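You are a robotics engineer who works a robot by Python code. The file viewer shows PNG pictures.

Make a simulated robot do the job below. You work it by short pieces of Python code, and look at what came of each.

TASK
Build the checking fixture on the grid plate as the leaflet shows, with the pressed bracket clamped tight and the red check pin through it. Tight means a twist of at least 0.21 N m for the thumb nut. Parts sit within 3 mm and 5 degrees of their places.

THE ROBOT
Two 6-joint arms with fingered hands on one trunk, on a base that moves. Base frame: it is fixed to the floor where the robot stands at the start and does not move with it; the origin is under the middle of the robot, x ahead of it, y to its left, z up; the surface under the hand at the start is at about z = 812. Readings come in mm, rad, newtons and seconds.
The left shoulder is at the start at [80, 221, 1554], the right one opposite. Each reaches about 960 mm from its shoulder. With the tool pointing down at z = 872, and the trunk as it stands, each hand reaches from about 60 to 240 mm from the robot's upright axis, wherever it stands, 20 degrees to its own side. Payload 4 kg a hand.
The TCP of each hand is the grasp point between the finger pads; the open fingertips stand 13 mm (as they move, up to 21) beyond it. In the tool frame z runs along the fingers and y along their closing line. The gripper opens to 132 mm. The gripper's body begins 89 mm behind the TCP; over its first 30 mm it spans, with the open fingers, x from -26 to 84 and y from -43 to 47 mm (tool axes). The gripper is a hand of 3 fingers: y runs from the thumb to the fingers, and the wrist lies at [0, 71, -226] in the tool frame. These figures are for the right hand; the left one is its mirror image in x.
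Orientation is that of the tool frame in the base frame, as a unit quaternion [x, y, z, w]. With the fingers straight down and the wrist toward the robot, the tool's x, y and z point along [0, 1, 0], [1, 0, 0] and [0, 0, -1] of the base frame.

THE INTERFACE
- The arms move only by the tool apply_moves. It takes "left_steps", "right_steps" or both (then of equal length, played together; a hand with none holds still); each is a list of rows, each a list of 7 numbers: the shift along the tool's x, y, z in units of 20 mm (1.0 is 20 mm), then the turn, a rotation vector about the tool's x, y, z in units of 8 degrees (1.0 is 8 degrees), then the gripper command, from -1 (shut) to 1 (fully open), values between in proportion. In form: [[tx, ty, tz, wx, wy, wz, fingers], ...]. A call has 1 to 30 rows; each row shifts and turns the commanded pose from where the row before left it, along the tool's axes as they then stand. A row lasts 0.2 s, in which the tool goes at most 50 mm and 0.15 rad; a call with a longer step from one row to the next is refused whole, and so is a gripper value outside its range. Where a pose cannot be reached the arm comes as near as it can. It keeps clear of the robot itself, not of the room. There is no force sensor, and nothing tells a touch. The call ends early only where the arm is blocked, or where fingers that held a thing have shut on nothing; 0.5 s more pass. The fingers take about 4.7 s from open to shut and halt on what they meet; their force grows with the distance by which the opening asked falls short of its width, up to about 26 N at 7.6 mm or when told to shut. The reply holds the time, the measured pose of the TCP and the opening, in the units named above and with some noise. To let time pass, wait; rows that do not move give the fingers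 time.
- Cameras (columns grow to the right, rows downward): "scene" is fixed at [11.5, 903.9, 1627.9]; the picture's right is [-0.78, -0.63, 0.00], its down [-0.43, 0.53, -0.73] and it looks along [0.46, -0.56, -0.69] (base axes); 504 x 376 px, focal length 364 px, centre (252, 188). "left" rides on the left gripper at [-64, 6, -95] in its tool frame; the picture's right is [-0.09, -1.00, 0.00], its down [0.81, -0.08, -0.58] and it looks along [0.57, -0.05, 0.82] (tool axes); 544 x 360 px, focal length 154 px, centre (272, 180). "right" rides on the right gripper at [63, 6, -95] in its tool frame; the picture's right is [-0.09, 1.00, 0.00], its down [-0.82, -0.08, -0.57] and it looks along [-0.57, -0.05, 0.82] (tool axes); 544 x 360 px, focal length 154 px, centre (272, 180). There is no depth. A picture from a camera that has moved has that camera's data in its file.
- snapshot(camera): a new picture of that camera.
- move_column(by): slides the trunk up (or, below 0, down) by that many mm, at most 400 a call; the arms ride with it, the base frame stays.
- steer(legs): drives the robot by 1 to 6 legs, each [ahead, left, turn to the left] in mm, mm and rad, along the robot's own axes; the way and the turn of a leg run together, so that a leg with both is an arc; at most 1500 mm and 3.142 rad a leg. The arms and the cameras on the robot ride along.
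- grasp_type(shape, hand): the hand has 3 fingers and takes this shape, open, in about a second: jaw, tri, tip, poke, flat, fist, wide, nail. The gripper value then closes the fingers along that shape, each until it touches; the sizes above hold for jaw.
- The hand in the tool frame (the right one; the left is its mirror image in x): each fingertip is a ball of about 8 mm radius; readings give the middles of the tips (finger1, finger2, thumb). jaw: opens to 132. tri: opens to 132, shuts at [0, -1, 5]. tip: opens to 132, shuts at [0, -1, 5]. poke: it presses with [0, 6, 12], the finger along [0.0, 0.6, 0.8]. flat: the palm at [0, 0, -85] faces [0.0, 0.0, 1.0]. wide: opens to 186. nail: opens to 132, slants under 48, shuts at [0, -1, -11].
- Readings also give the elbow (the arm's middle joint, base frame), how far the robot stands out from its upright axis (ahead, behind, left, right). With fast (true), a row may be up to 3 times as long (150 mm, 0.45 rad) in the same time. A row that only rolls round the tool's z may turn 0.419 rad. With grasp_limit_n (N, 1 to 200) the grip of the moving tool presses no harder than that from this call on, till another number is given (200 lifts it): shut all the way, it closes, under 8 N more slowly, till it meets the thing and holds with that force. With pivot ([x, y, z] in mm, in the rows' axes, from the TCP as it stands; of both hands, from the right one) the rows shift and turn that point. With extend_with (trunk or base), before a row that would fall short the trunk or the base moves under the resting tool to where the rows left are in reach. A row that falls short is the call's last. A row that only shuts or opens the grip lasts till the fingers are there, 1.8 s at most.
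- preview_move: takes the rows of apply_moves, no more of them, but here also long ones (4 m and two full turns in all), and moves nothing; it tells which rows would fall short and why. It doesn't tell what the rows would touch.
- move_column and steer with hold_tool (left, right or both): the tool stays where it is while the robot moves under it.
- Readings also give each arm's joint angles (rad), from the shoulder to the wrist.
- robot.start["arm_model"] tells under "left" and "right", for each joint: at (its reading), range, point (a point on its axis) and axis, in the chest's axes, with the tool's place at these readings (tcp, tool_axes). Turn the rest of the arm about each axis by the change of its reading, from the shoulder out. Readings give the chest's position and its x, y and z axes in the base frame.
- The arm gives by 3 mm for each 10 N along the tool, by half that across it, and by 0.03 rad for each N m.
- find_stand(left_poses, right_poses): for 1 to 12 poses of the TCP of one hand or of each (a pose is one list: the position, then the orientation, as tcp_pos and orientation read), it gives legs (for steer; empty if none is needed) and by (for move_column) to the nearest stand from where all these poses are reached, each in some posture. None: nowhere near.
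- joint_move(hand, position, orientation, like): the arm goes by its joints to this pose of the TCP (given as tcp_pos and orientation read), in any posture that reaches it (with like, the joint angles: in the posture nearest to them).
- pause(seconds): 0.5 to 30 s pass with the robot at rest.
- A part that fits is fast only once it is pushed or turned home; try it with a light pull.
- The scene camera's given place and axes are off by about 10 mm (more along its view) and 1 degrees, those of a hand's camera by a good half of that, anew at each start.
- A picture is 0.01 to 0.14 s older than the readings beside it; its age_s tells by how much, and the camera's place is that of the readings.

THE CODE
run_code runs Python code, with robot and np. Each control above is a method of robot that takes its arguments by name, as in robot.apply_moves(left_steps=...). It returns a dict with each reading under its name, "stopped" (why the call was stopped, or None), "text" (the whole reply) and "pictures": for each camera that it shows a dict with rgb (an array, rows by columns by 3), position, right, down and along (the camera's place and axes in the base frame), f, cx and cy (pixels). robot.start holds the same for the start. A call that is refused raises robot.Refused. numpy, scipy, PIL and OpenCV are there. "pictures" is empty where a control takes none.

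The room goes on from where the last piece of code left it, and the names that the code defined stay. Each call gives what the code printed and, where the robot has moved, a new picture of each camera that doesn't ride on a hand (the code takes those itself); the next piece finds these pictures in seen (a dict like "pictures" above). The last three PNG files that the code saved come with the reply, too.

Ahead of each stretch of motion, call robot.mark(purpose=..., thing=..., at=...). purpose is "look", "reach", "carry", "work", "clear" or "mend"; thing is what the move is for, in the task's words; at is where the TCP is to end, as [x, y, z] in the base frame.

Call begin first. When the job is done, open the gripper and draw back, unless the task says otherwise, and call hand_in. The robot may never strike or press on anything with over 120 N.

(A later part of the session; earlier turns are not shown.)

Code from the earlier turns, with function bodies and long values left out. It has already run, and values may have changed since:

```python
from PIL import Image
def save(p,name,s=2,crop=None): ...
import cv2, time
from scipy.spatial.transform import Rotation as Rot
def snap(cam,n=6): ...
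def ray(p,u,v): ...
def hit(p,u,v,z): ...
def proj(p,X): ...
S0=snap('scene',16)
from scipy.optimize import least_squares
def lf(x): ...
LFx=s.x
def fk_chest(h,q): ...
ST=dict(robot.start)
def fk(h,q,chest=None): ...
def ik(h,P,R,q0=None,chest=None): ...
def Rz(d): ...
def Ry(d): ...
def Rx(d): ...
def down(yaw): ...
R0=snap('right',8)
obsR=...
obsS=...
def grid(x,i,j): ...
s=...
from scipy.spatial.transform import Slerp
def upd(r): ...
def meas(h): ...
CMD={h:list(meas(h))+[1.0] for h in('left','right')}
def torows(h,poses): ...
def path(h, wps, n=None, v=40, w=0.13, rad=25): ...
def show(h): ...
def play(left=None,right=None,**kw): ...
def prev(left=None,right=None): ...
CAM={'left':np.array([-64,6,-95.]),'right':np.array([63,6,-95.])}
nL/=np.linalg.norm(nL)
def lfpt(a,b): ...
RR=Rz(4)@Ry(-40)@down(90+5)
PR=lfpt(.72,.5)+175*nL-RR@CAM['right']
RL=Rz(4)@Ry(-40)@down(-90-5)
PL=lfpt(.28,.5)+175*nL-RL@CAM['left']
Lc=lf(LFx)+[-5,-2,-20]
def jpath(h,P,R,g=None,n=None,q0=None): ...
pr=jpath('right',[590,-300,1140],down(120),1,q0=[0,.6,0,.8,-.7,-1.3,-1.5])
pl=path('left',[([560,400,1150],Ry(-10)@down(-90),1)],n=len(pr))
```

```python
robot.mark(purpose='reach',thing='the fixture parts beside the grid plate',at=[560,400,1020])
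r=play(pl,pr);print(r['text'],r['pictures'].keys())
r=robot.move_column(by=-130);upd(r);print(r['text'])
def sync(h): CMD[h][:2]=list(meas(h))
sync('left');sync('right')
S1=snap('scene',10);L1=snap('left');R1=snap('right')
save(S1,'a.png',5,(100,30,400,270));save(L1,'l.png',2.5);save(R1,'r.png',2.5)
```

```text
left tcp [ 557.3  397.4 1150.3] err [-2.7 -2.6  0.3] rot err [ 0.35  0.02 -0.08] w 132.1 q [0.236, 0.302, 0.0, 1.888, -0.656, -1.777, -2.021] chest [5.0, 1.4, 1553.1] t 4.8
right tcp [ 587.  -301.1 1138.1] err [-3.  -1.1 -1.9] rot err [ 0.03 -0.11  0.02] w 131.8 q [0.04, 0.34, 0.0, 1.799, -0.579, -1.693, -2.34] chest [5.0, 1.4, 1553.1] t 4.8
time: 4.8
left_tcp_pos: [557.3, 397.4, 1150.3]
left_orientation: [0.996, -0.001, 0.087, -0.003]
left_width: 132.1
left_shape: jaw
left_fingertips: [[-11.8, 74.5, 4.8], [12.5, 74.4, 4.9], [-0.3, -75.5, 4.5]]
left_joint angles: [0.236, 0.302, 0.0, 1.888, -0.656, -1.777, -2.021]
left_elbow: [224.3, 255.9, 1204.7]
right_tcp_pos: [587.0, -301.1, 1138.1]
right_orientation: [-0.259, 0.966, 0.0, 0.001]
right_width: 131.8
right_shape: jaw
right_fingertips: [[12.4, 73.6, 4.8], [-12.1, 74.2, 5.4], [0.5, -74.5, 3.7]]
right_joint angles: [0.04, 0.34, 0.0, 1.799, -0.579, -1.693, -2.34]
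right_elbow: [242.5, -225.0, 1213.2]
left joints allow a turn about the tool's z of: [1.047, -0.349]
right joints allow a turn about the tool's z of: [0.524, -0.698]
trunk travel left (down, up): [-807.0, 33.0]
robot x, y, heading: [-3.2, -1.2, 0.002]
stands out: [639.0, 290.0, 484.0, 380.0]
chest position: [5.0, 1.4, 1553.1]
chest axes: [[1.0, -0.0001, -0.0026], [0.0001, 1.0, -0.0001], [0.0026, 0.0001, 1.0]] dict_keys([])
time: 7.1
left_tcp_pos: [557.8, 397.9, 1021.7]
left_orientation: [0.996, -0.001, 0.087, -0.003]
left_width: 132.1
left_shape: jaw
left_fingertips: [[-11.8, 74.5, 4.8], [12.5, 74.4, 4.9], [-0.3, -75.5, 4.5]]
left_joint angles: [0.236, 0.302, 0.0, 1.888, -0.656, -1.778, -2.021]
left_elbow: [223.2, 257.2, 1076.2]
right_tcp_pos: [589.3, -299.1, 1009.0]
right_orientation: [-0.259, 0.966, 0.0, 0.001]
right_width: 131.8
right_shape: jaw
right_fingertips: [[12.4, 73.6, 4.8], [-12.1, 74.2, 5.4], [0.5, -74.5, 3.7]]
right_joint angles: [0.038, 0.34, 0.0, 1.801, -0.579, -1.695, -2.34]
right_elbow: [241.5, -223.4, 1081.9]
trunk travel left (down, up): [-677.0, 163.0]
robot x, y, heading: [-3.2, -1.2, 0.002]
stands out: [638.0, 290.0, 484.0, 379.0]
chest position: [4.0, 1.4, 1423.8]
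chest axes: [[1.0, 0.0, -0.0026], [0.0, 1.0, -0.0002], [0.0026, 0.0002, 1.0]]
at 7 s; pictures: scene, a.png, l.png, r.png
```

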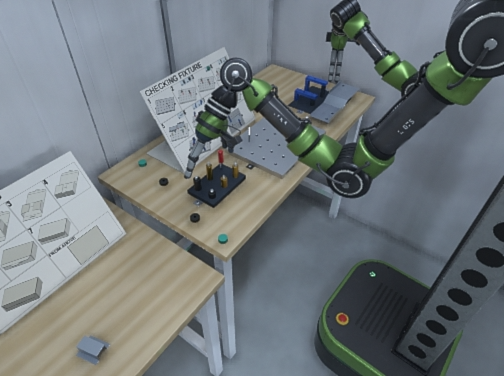

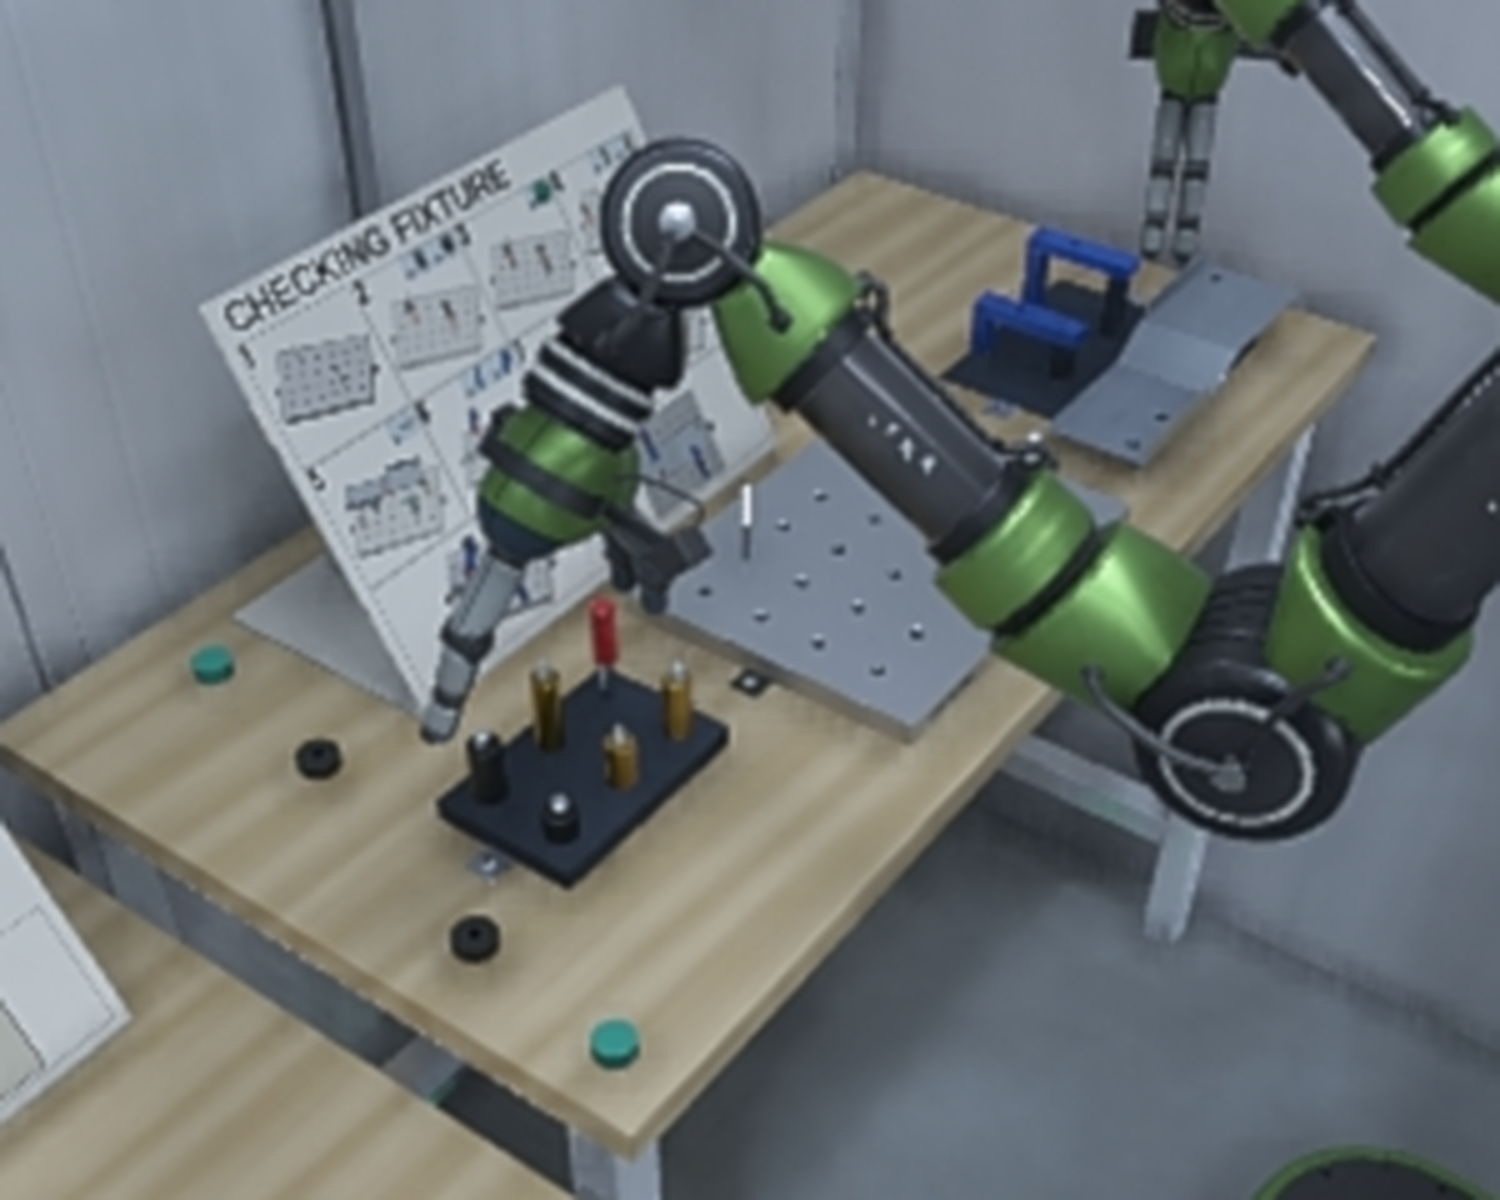

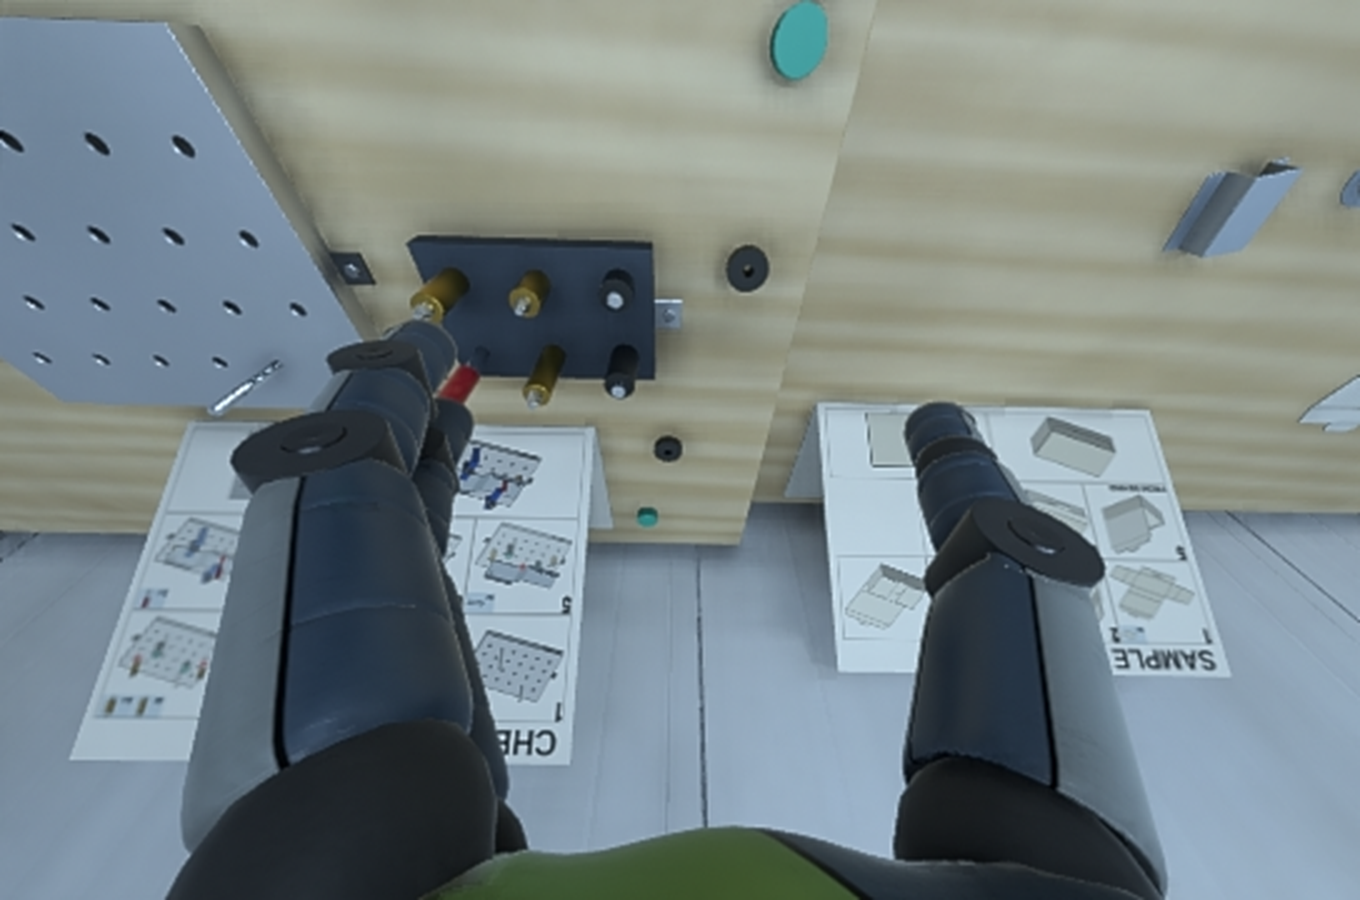

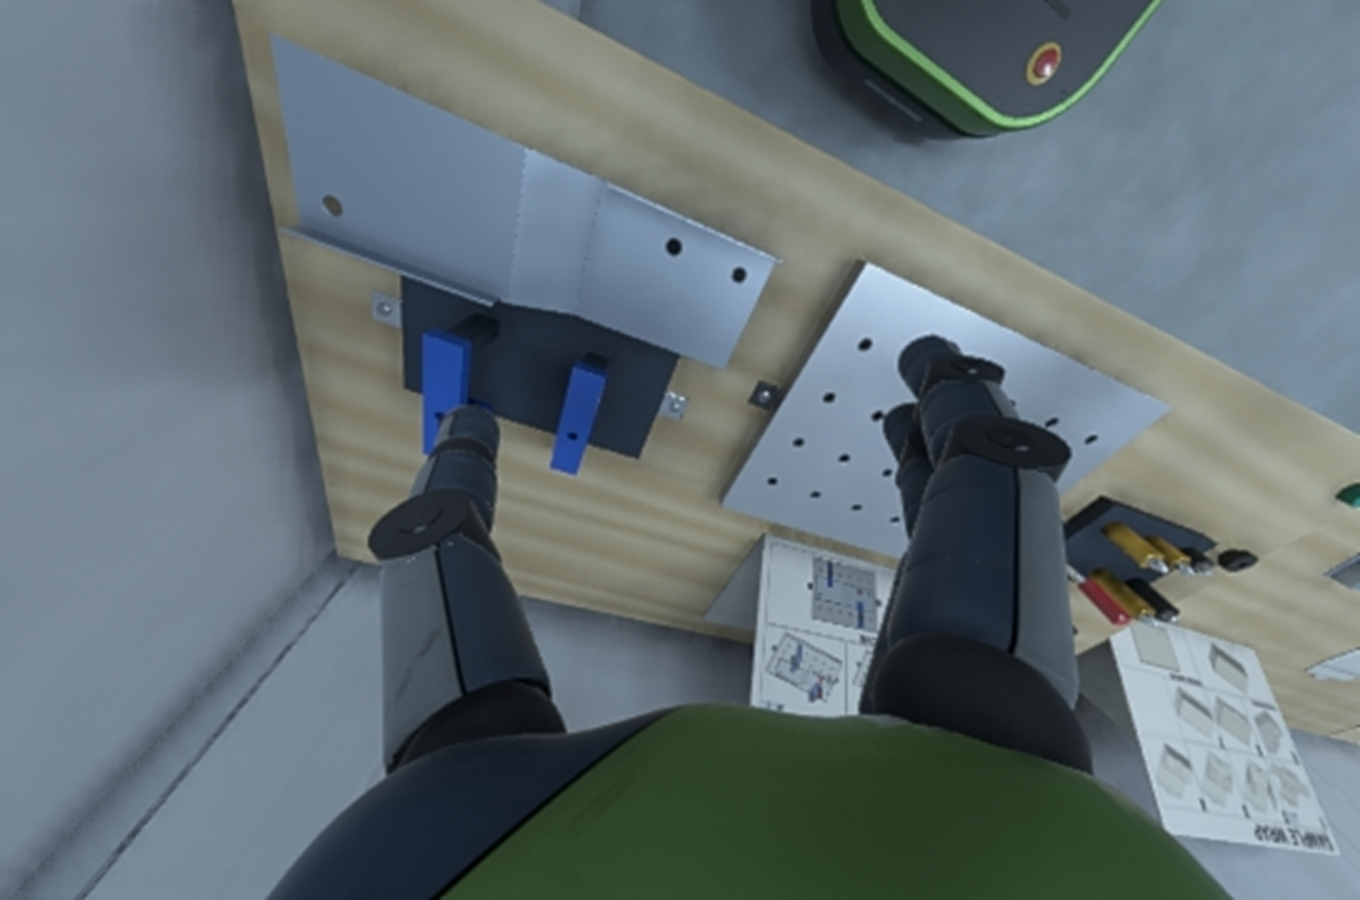

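```python
print(proj(L1,Lc)*2.5)
def tri(obs):
    A=np.zeros((3,3));b=np.zeros(3)
    for p,u,v in obs:
        o,d=ray(p,u,v);M=np.eye(3)-np.outer(d,d);A+=M;b+=M@o
    X=np.linalg.solve(A,b);return X
def lf2(x):
    c=np.array(x[:3]);a=x[3];t=x[4];w=420;h=297
    u=np.array([np.sin(a),-np.cos(a),0]);n=np.array([np.cos(a),np.sin(a),0]);v=n*np.sin(t)+np.array([0,0,1])*np.cos(t)
    return np.array([c-u*w/2,c+u*w/2,c+u*w/2+v*h,c-u*w/2+v*h])
s=least_squares(lambda x:(proj(L1,lf2(x))*2.5-np.array([[595,428],[190,422],[70,758],[570,765]])).ravel(),[790,110,795,.07,.5]);print(s.x,s.fun);Lc=lf2(s.x)
nL=np.cross(Lc[1]-Lc[0],Lc[3]-Lc[0]);nL/=np.linalg.norm(nL)
RL=Rz(4)@Ry(-42)@down(-95);PL=lfpt(.33,.55)+170*nL-RL@CAM['left'];print(PL)
pl=path('left',[(PL,RL,1)]);print(len(pl));prev(pl)
for P,R,g in pl[-4:]: print([(P+R@np.array(t)-Lc[0])@nL for t in ST['left_fingertips']])
```

```text
[[590.47 435.51]
 [207.19 425.7 ]
 [ 89.37 745.02]
 [562.57 753.24]]
[770.74 116.76 807.97   0.08   0.52] [ 0.02 -0.06 -0.05  0.22 -0.05 -0.34  0.07  0.22]
[ 810.66  190.73 1006.87]
9
every row is in reach
left fingertips at the last pose, as now bent (base frame): [[806.0, 117.0, 991.0], [824.0, 116.0, 1007.0], [814.0, 265.0, 1008.0]]
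[np.float64(135.29445006701548), np.float64(123.6099645396453), np.float64(122.51171553190834)]
[np.float64(110.75862668064771), np.float64(100.4140678034724), np.float64(99.23827595253317)]
[np.float64(86.20141432293511), np.float64(77.23652903320519), np.float64(75.9993419945695)]
[np.float64(61.627115528078356), np.float64(54.076328087190554), np.float64(52.79413037433253)]
at 7 s; pictures: scene
```

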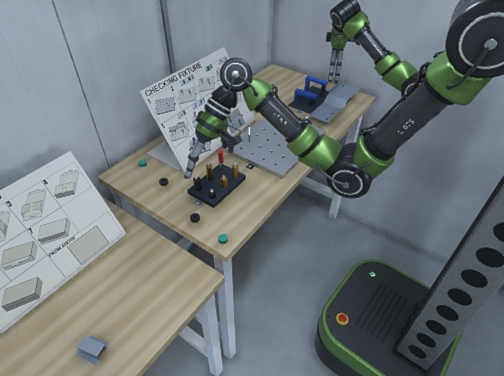

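```python
robot.mark(purpose='look',thing='the leaflet',at=list(map(float,PL)))
r=play(pl)
L2=snap('left',10)
def rect(p,a0,a1,b0,b1,s=3):
    W=int((a1-a0)*420*s);H=int((b1-b0)*297*s)
    A,B=np.meshgrid(np.linspace(a0,a1,W),np.linspace(b1,b0,H))
    X=Lc[0]+A[...,None]*(Lc[1]-Lc[0])+B[...,None]*(Lc[3]-Lc[0]);uv=(proj(p,X)-.5).astype(np.float32)
    return cv2.remap(p['rgb'],uv[...,0],uv[...,1],cv2.INTER_LANCZOS4)
save(L2,'l.png',2.5)
Image.fromarray(rect(L2,-.03,1.03,-.05,1.03,4)).save('a.png')
```

```text
left tcp [ 813.7  189.8 1008.9] err [ 3.04 -0.93  2.03] rot err [0.05 0.26 0.17] w 132.1 q [-0.188, 0.62, 0.0, 1.159, -0.902, -1.318, -1.096] chest [4.1, -0.5, 1425.4] t 10.1
at 10 s; pictures: scene, l.png, a.png
```

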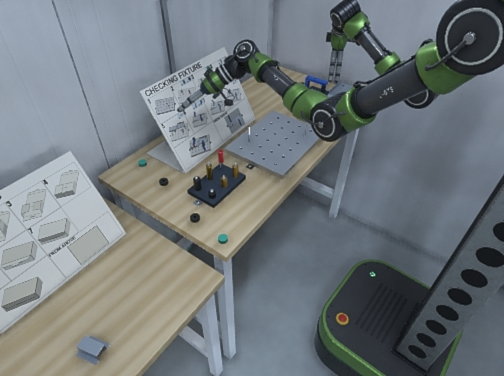

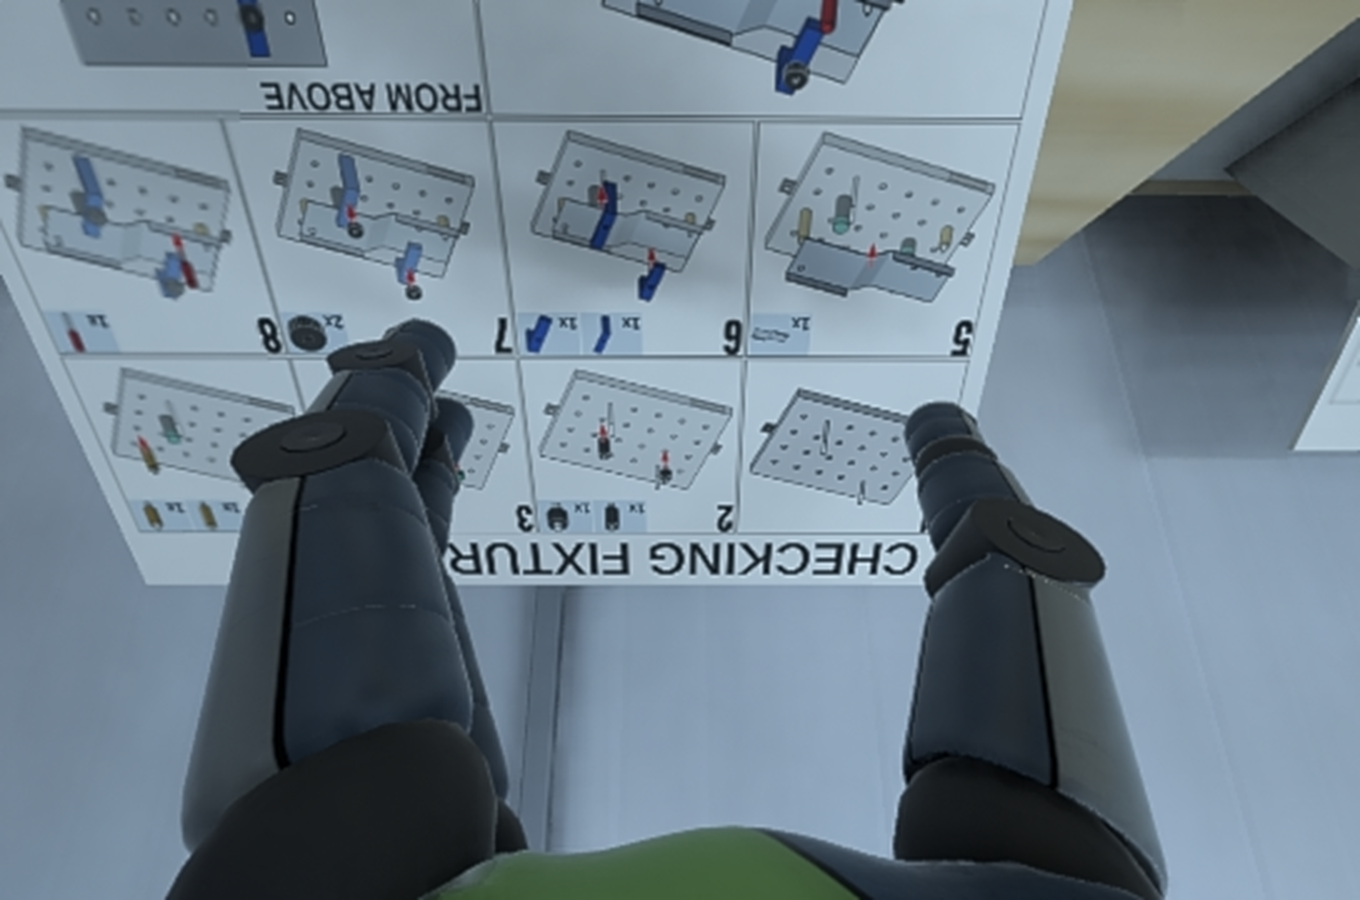

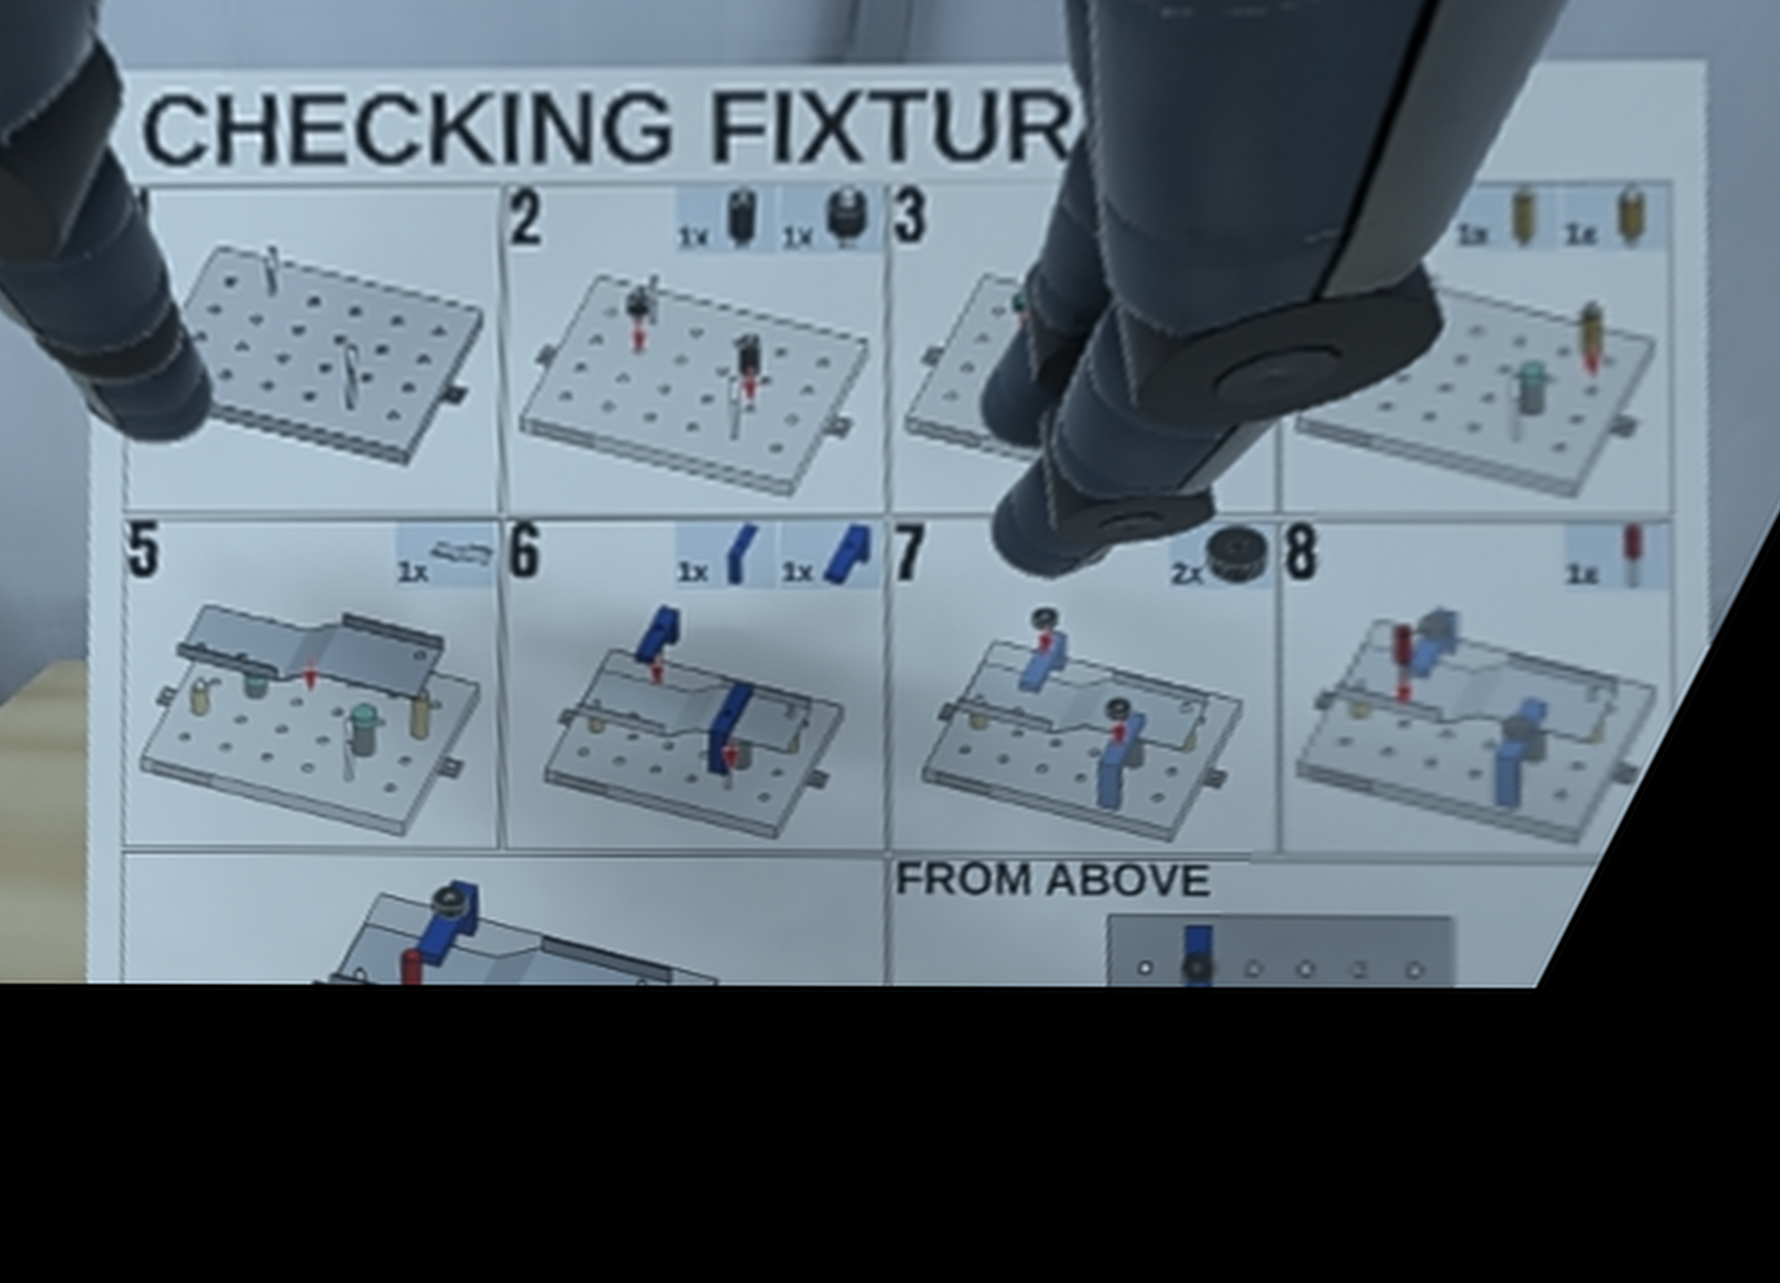

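```python
L2=snap('left',24)
def enh(a,g=1.3): return np.clip((a.astype(float)-20)*g,0,255).astype(np.uint8)
Image.fromarray(enh(rect(L2,.04,.5,.3,.59,8))).save('a.png')
Image.fromarray(enh(rect(L2,.49,.98,.3,.59,8))).save('b.png')
Image.fromarray(enh(np.hstack([rect(L2,.26,.5,.58,.89,8),rect(L2,.72,.98,.58,.89,8)]))).save('c.png')
```

```text
at 10 s; pictures: a.png, b.png, c.png
```

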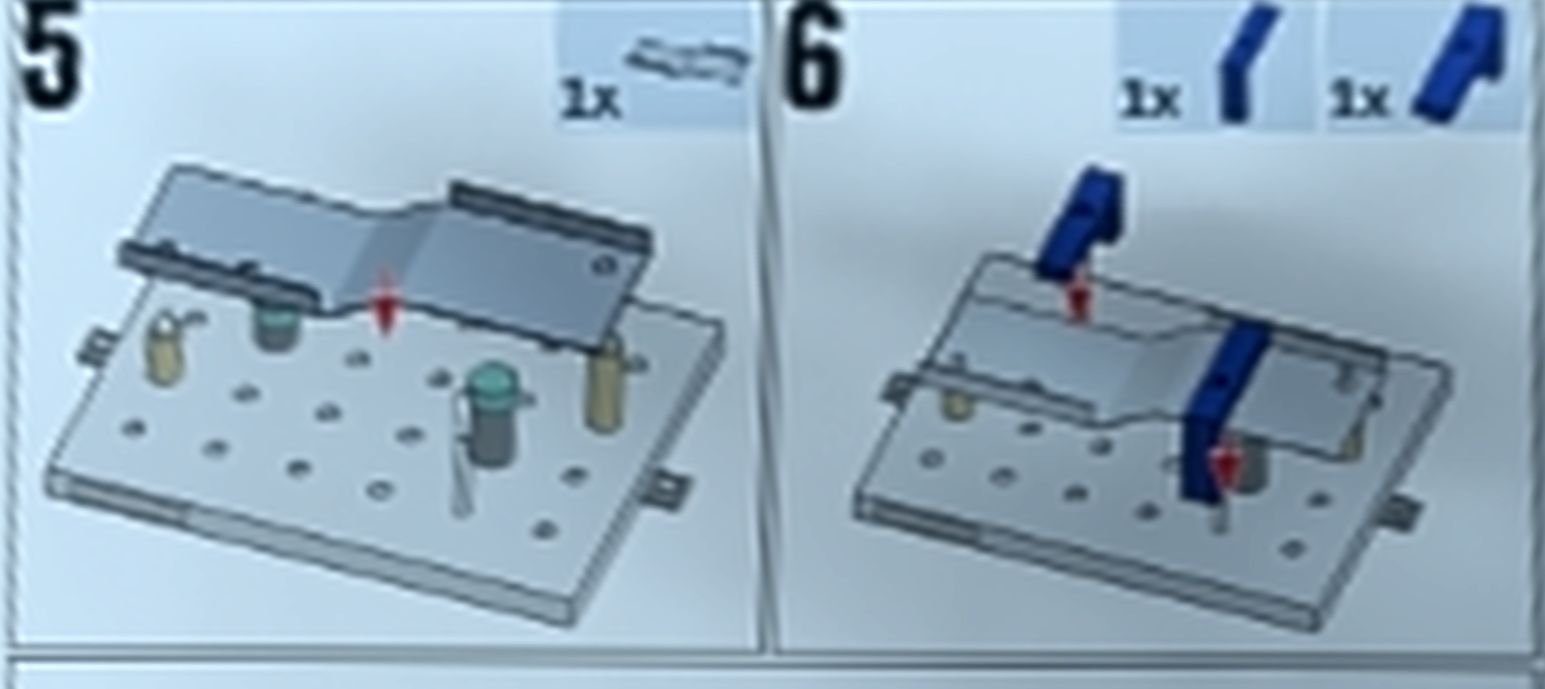

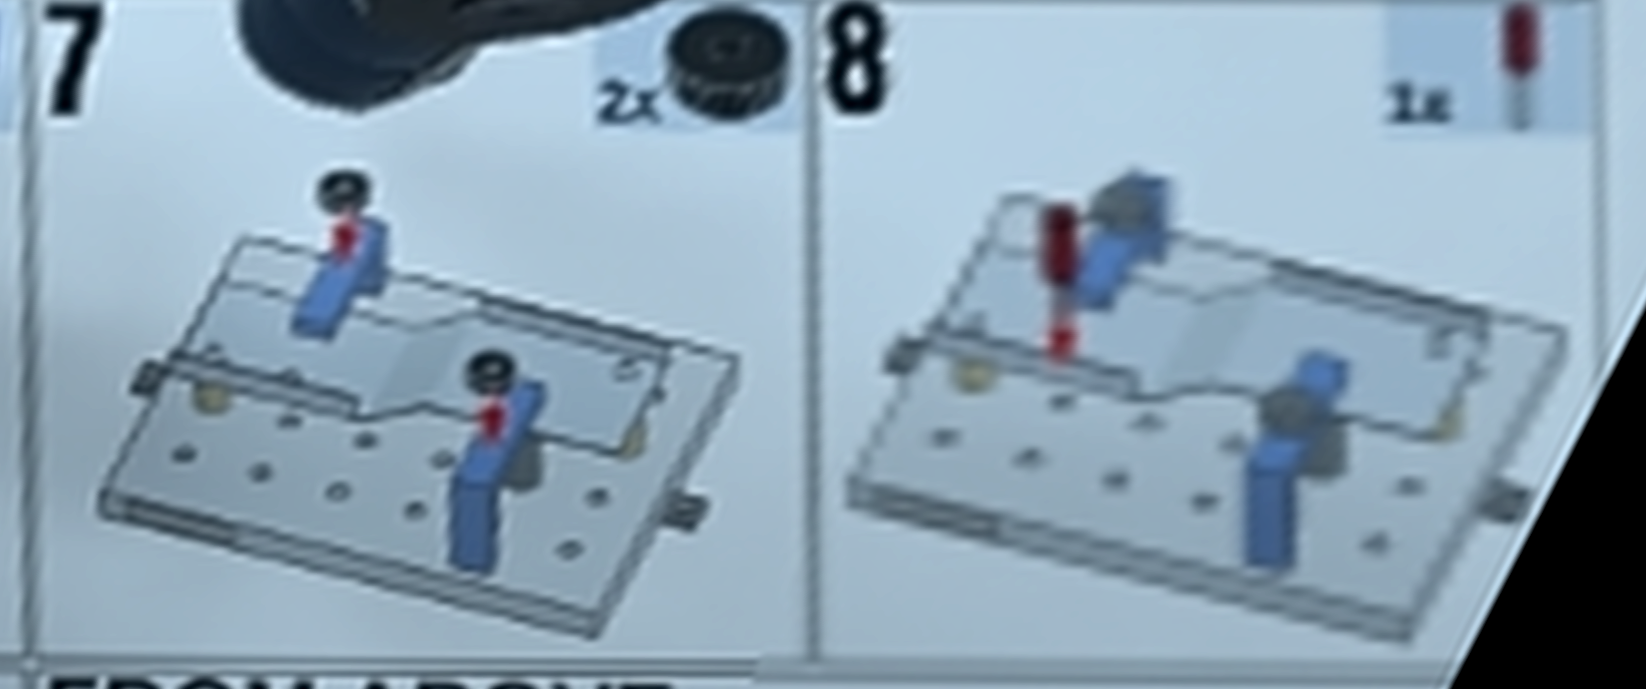

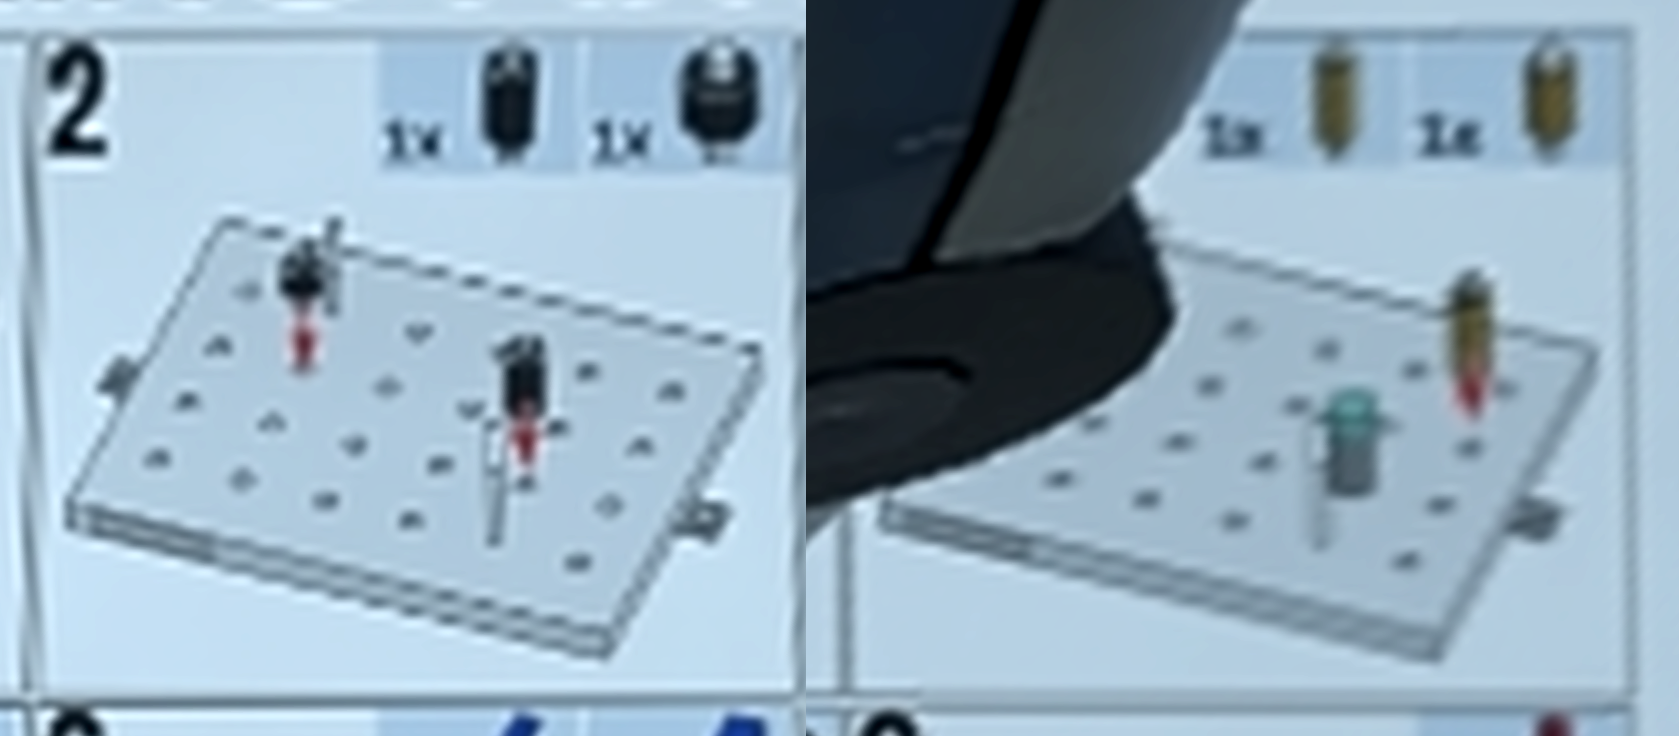

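```python
ps=[robot.snapshot(camera='left') for i in range(5)]
for p in ps: print(p['pictures']['left']['position'],p['pictures']['left']['along'])
print(ps[0]['text'],ps[0]['taken'])
r=robot.preview_move(left_steps=[[0,0,0,0,0,0,1]]);print(r)
for nm,(P,R) in(('cmd',CMD['left'][:2]),('meas',meas('left')),('fk',fk('left',ST['left_joint angles'])[:2])): print(nm,np.array([P+R@np.array(t) for t in ST['left_fingertips']]))
print(np.abs(ps[0]['pictures']['left']['rgb'].astype(int)-ps[1]['pictures']['left']['rgb']).mean())
S2=snap('scene',16);save(S2,'a.png',12,(130,135,270,250))
Image.fromarray(enh(np.vstack([rect(R0,0,1,-.03,.35,3.5),rect(R1,0,1,-.03,.35,3.5)]))).save('b.png')
save(L1,'c.png',9,(150,85,320,175))
```

```text
[ 703.2  182.2 1036.6] [ 0.97  0.07 -0.23]
[ 703.2  182.2 1036.6] [ 0.97  0.07 -0.23]
[ 703.2  182.2 1036.6] [ 0.97  0.07 -0.23]
[ 703.2  182.2 1036.6] [ 0.97  0.07 -0.23]
[ 703.2  182.2 1036.6] [ 0.97  0.07 -0.23]
taken 
{'stopped': None, 'text': 'every row is in reach\nleft fingertips at the last pose, as now bent (base frame): [[806.0, 117.0, 991.0], [824.0, 116.0, 1007.0], [814.0, 265.0, 1008.0]]', 'every row is in reach': '', 'left fingertips at the last pose, as now bent (base frame)': [[806.0, 117.0, 991.0], [824.0, 116.0, 1007.0], [814.0, 265.0, 1008.0]], 'pictures': {}}
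cmd [[ 805.44  117.    991.09]
 [ 823.6   116.25 1007.22]
 [ 813.07  266.32 1007.73]]
meas [[ 808.63  116.07  993.08]
 [ 826.86  115.35 1009.13]
 [ 815.9   265.4  1009.81]]
fk [[ 804.87  115.48  995.98]
 [ 823.1   114.79 1012.03]
 [ 812.12  264.84 1012.47]]
14.079435593681918
at 10 s; pictures: scene, a.png, b.png, c.png
```

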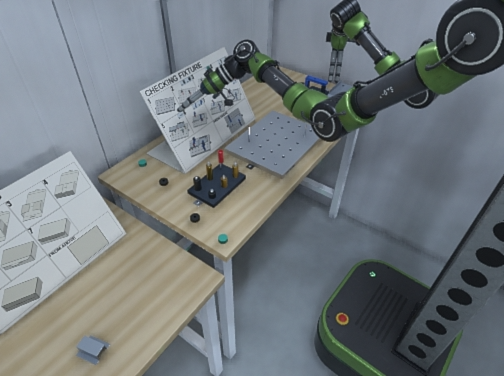

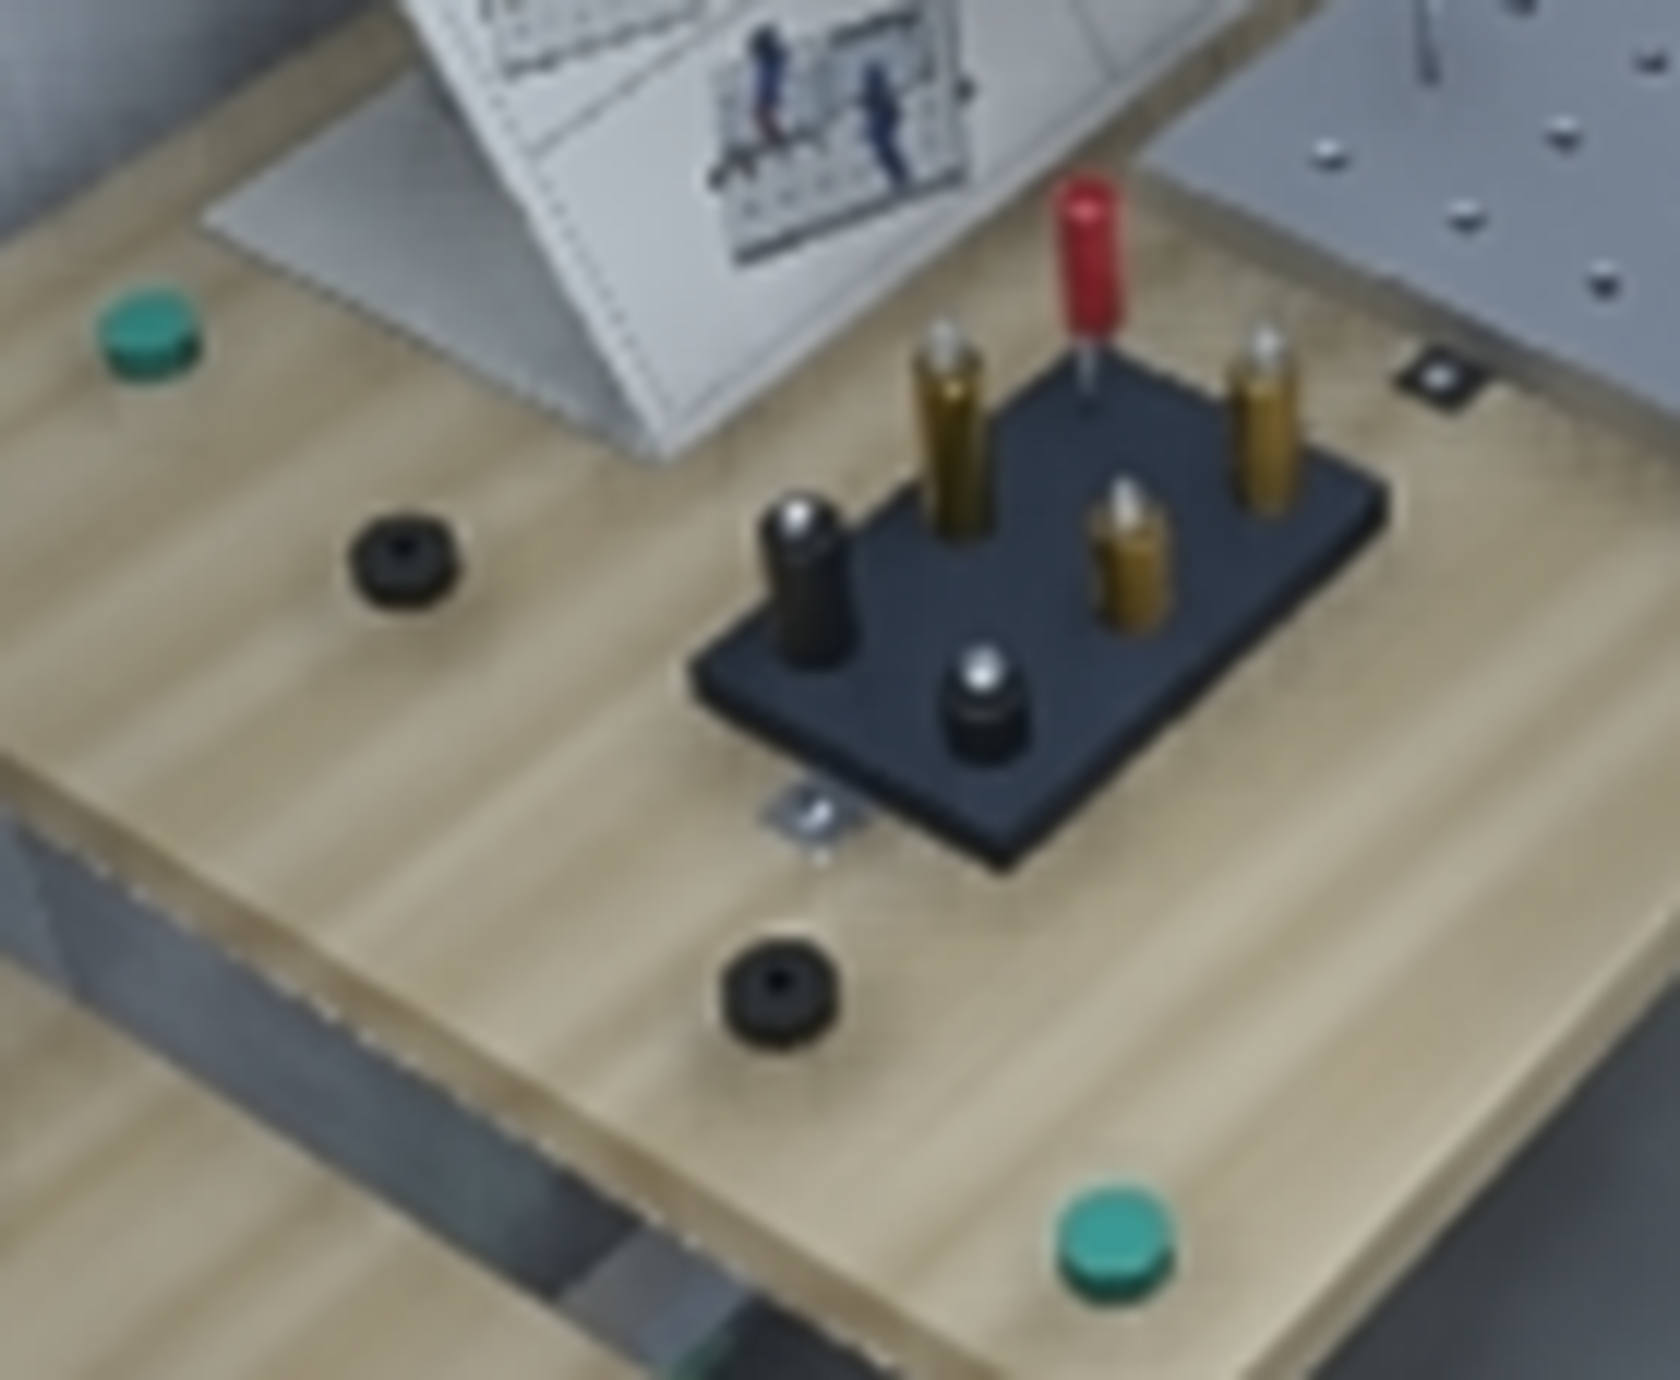

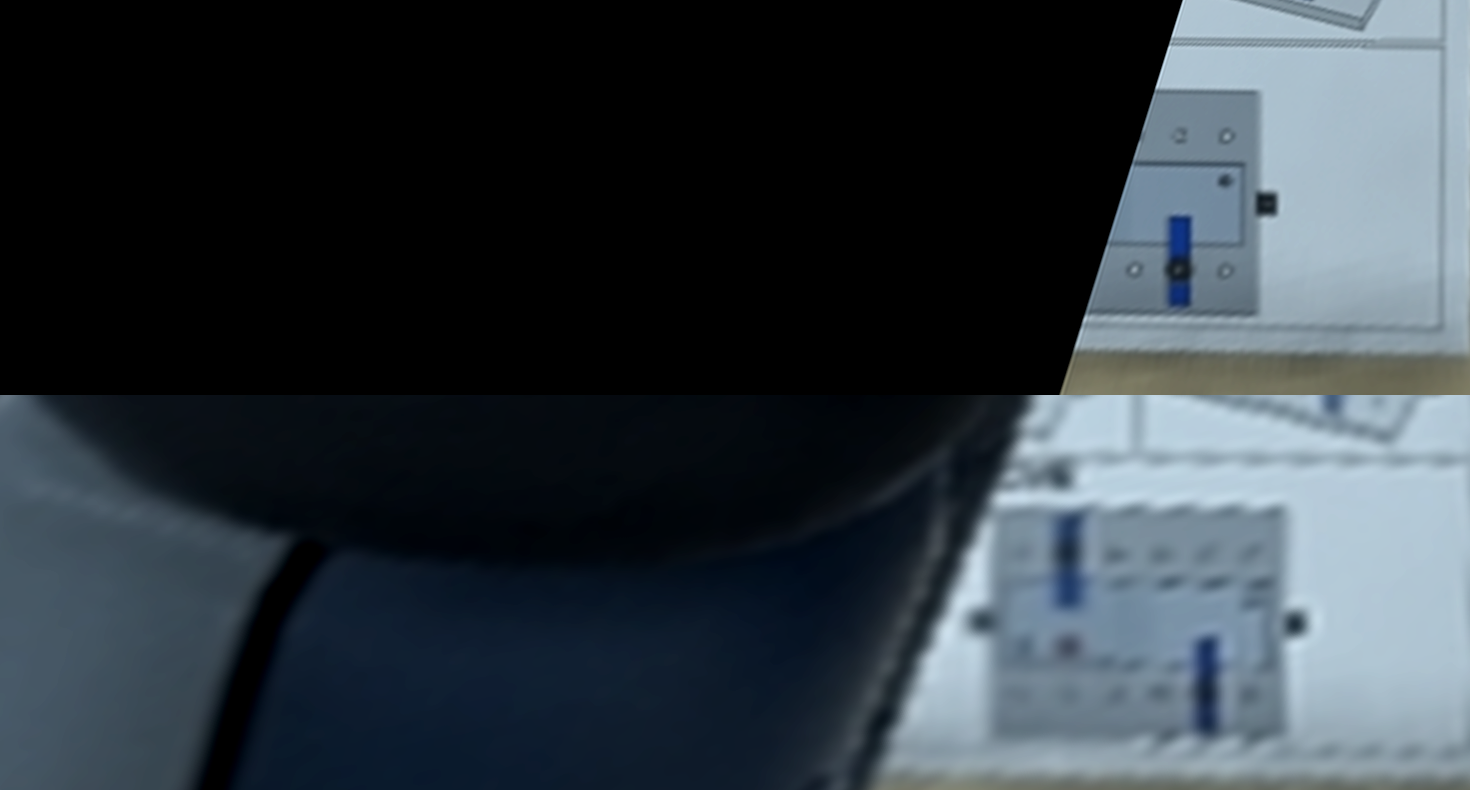

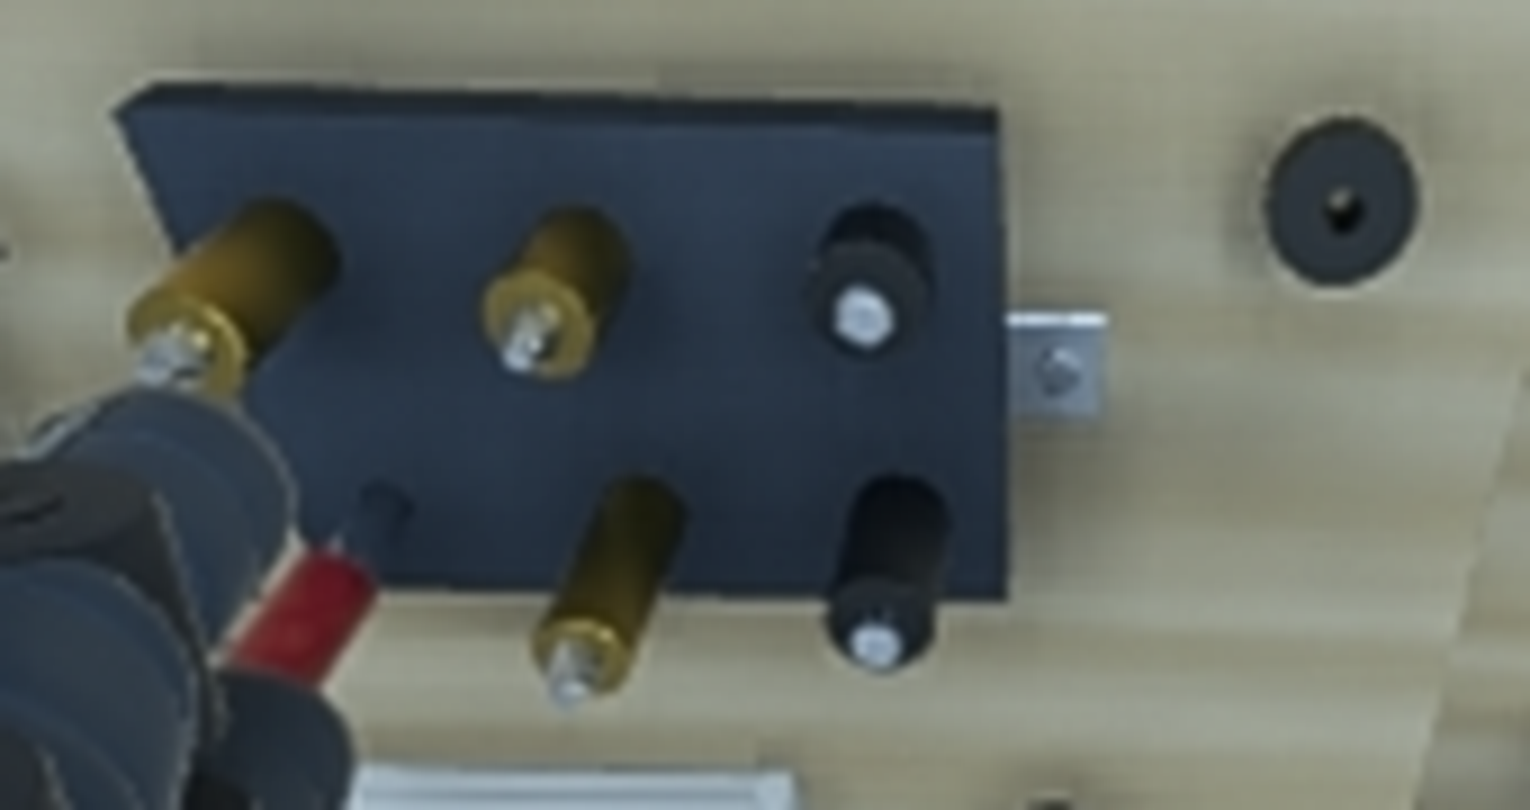

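```python
print([ (p['pictures']['left']['rgb'].mean().round(1)) for p in ps])
for i in range(3):
    r=robot.pause(seconds=0.5);upd(r);show('left');show('right')
    p=snap('left',4);print(p['position'],cv2.phaseCorrelate(L2['rgb'][10:140,100:400].mean(2),p['rgb'][10:140,100:400].mean(2)),ST['chest axes'],ST['robot x, y, heading'])
save(ps[0]['pictures']['left'],'a.png',1.5);save(ps[1]['pictures']['left'],'b.png',1.5)
```

```text
[np.float64(118.9), np.float64(132.9), np.float64(128.8), np.float64(129.9), np.float64(120.2)]
left tcp [ 813.7  189.8 1008.9] err [ 3.04 -0.93  2.03] rot err [0.05 0.26 0.17] w 132.1 q [-0.188, 0.62, 0.0, 1.159, -0.902, -1.318, -1.096] chest [4.1, -0.5, 1425.4] t 10.6
right tcp [ 588.5 -300.2 1007.5] err [-0.8 -1.1 -1.5] rot err [-0.03  0.11  0.  ] w 131.8 q [0.04, 0.339, 0.0, 1.803, -0.579, -1.693, -2.34] chest [4.1, -0.5, 1425.4] t 10.6
[ 703.3  182.2 1036.6] ((-0.08667071269906046, 0.48797145423712607), 0.9981445645217008) [[1.0, 0.0, -0.0032], [0.0, 1.0, 0.0004], [0.0032, -0.0004, 1.0]] [-3.2, -1.2, 0.002]
left tcp [ 813.6  189.8 1008.8] err [ 2.94 -0.93  1.93] rot err [0.05 0.26 0.17] w 132.1 q [-0.188, 0.62, 0.0, 1.159, -0.904, -1.318, -1.096] chest [4.1, -0.5, 1425.4] t 11.1
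right tcp [ 588.5 -300.2 1007.5] err [-0.8 -1.1 -1.5] rot err [0. 0. 0.] w 131.8 q [0.04, 0.339, 0.0, 1.803, -0.579, -1.693, -2.34] chest [4.1, -0.5, 1425.4] t 11.1
[ 703.2  182.2 1036.6] ((-0.09043850668717823, 0.5206676491990834), 0.9957223826049306) [[1.0, 0.0, -0.0032], [0.0, 1.0, 0.0004], [0.0032, -0.0004, 1.0]] [-3.2, -1.2, 0.002]
left tcp [ 813.6  189.9 1008.8] err [ 2.94 -0.83  1.93] rot err [0.05 0.26 0.17] w 132.1 q [-0.188, 0.62, 0.0, 1.159, -0.904, -1.318, -1.096] chest [4.1, -0.5, 1425.4] t 11.6
right tcp [ 588.5 -300.2 1007.5] err [-0.8 -1.1 -1.5] rot err [0. 0. 0.] w 131.8 q [0.04, 0.339, 0.0, 1.803, -0.579, -1.693, -2.34] chest [4.1, -0.5, 1425.4] t 11.6
[ 703.2  182.2 1036.6] ((-0.09764964837575008, 0.5333603122864901), 0.995518760910653) [[1.0, 0.0, -0.0032], [0.0, 1.0, 0.0003], [0.0032, -0.0003, 1.0]] [-3.2, -1.2, 0.002]
at 12 s; pictures: scene, a.png, b.png
```

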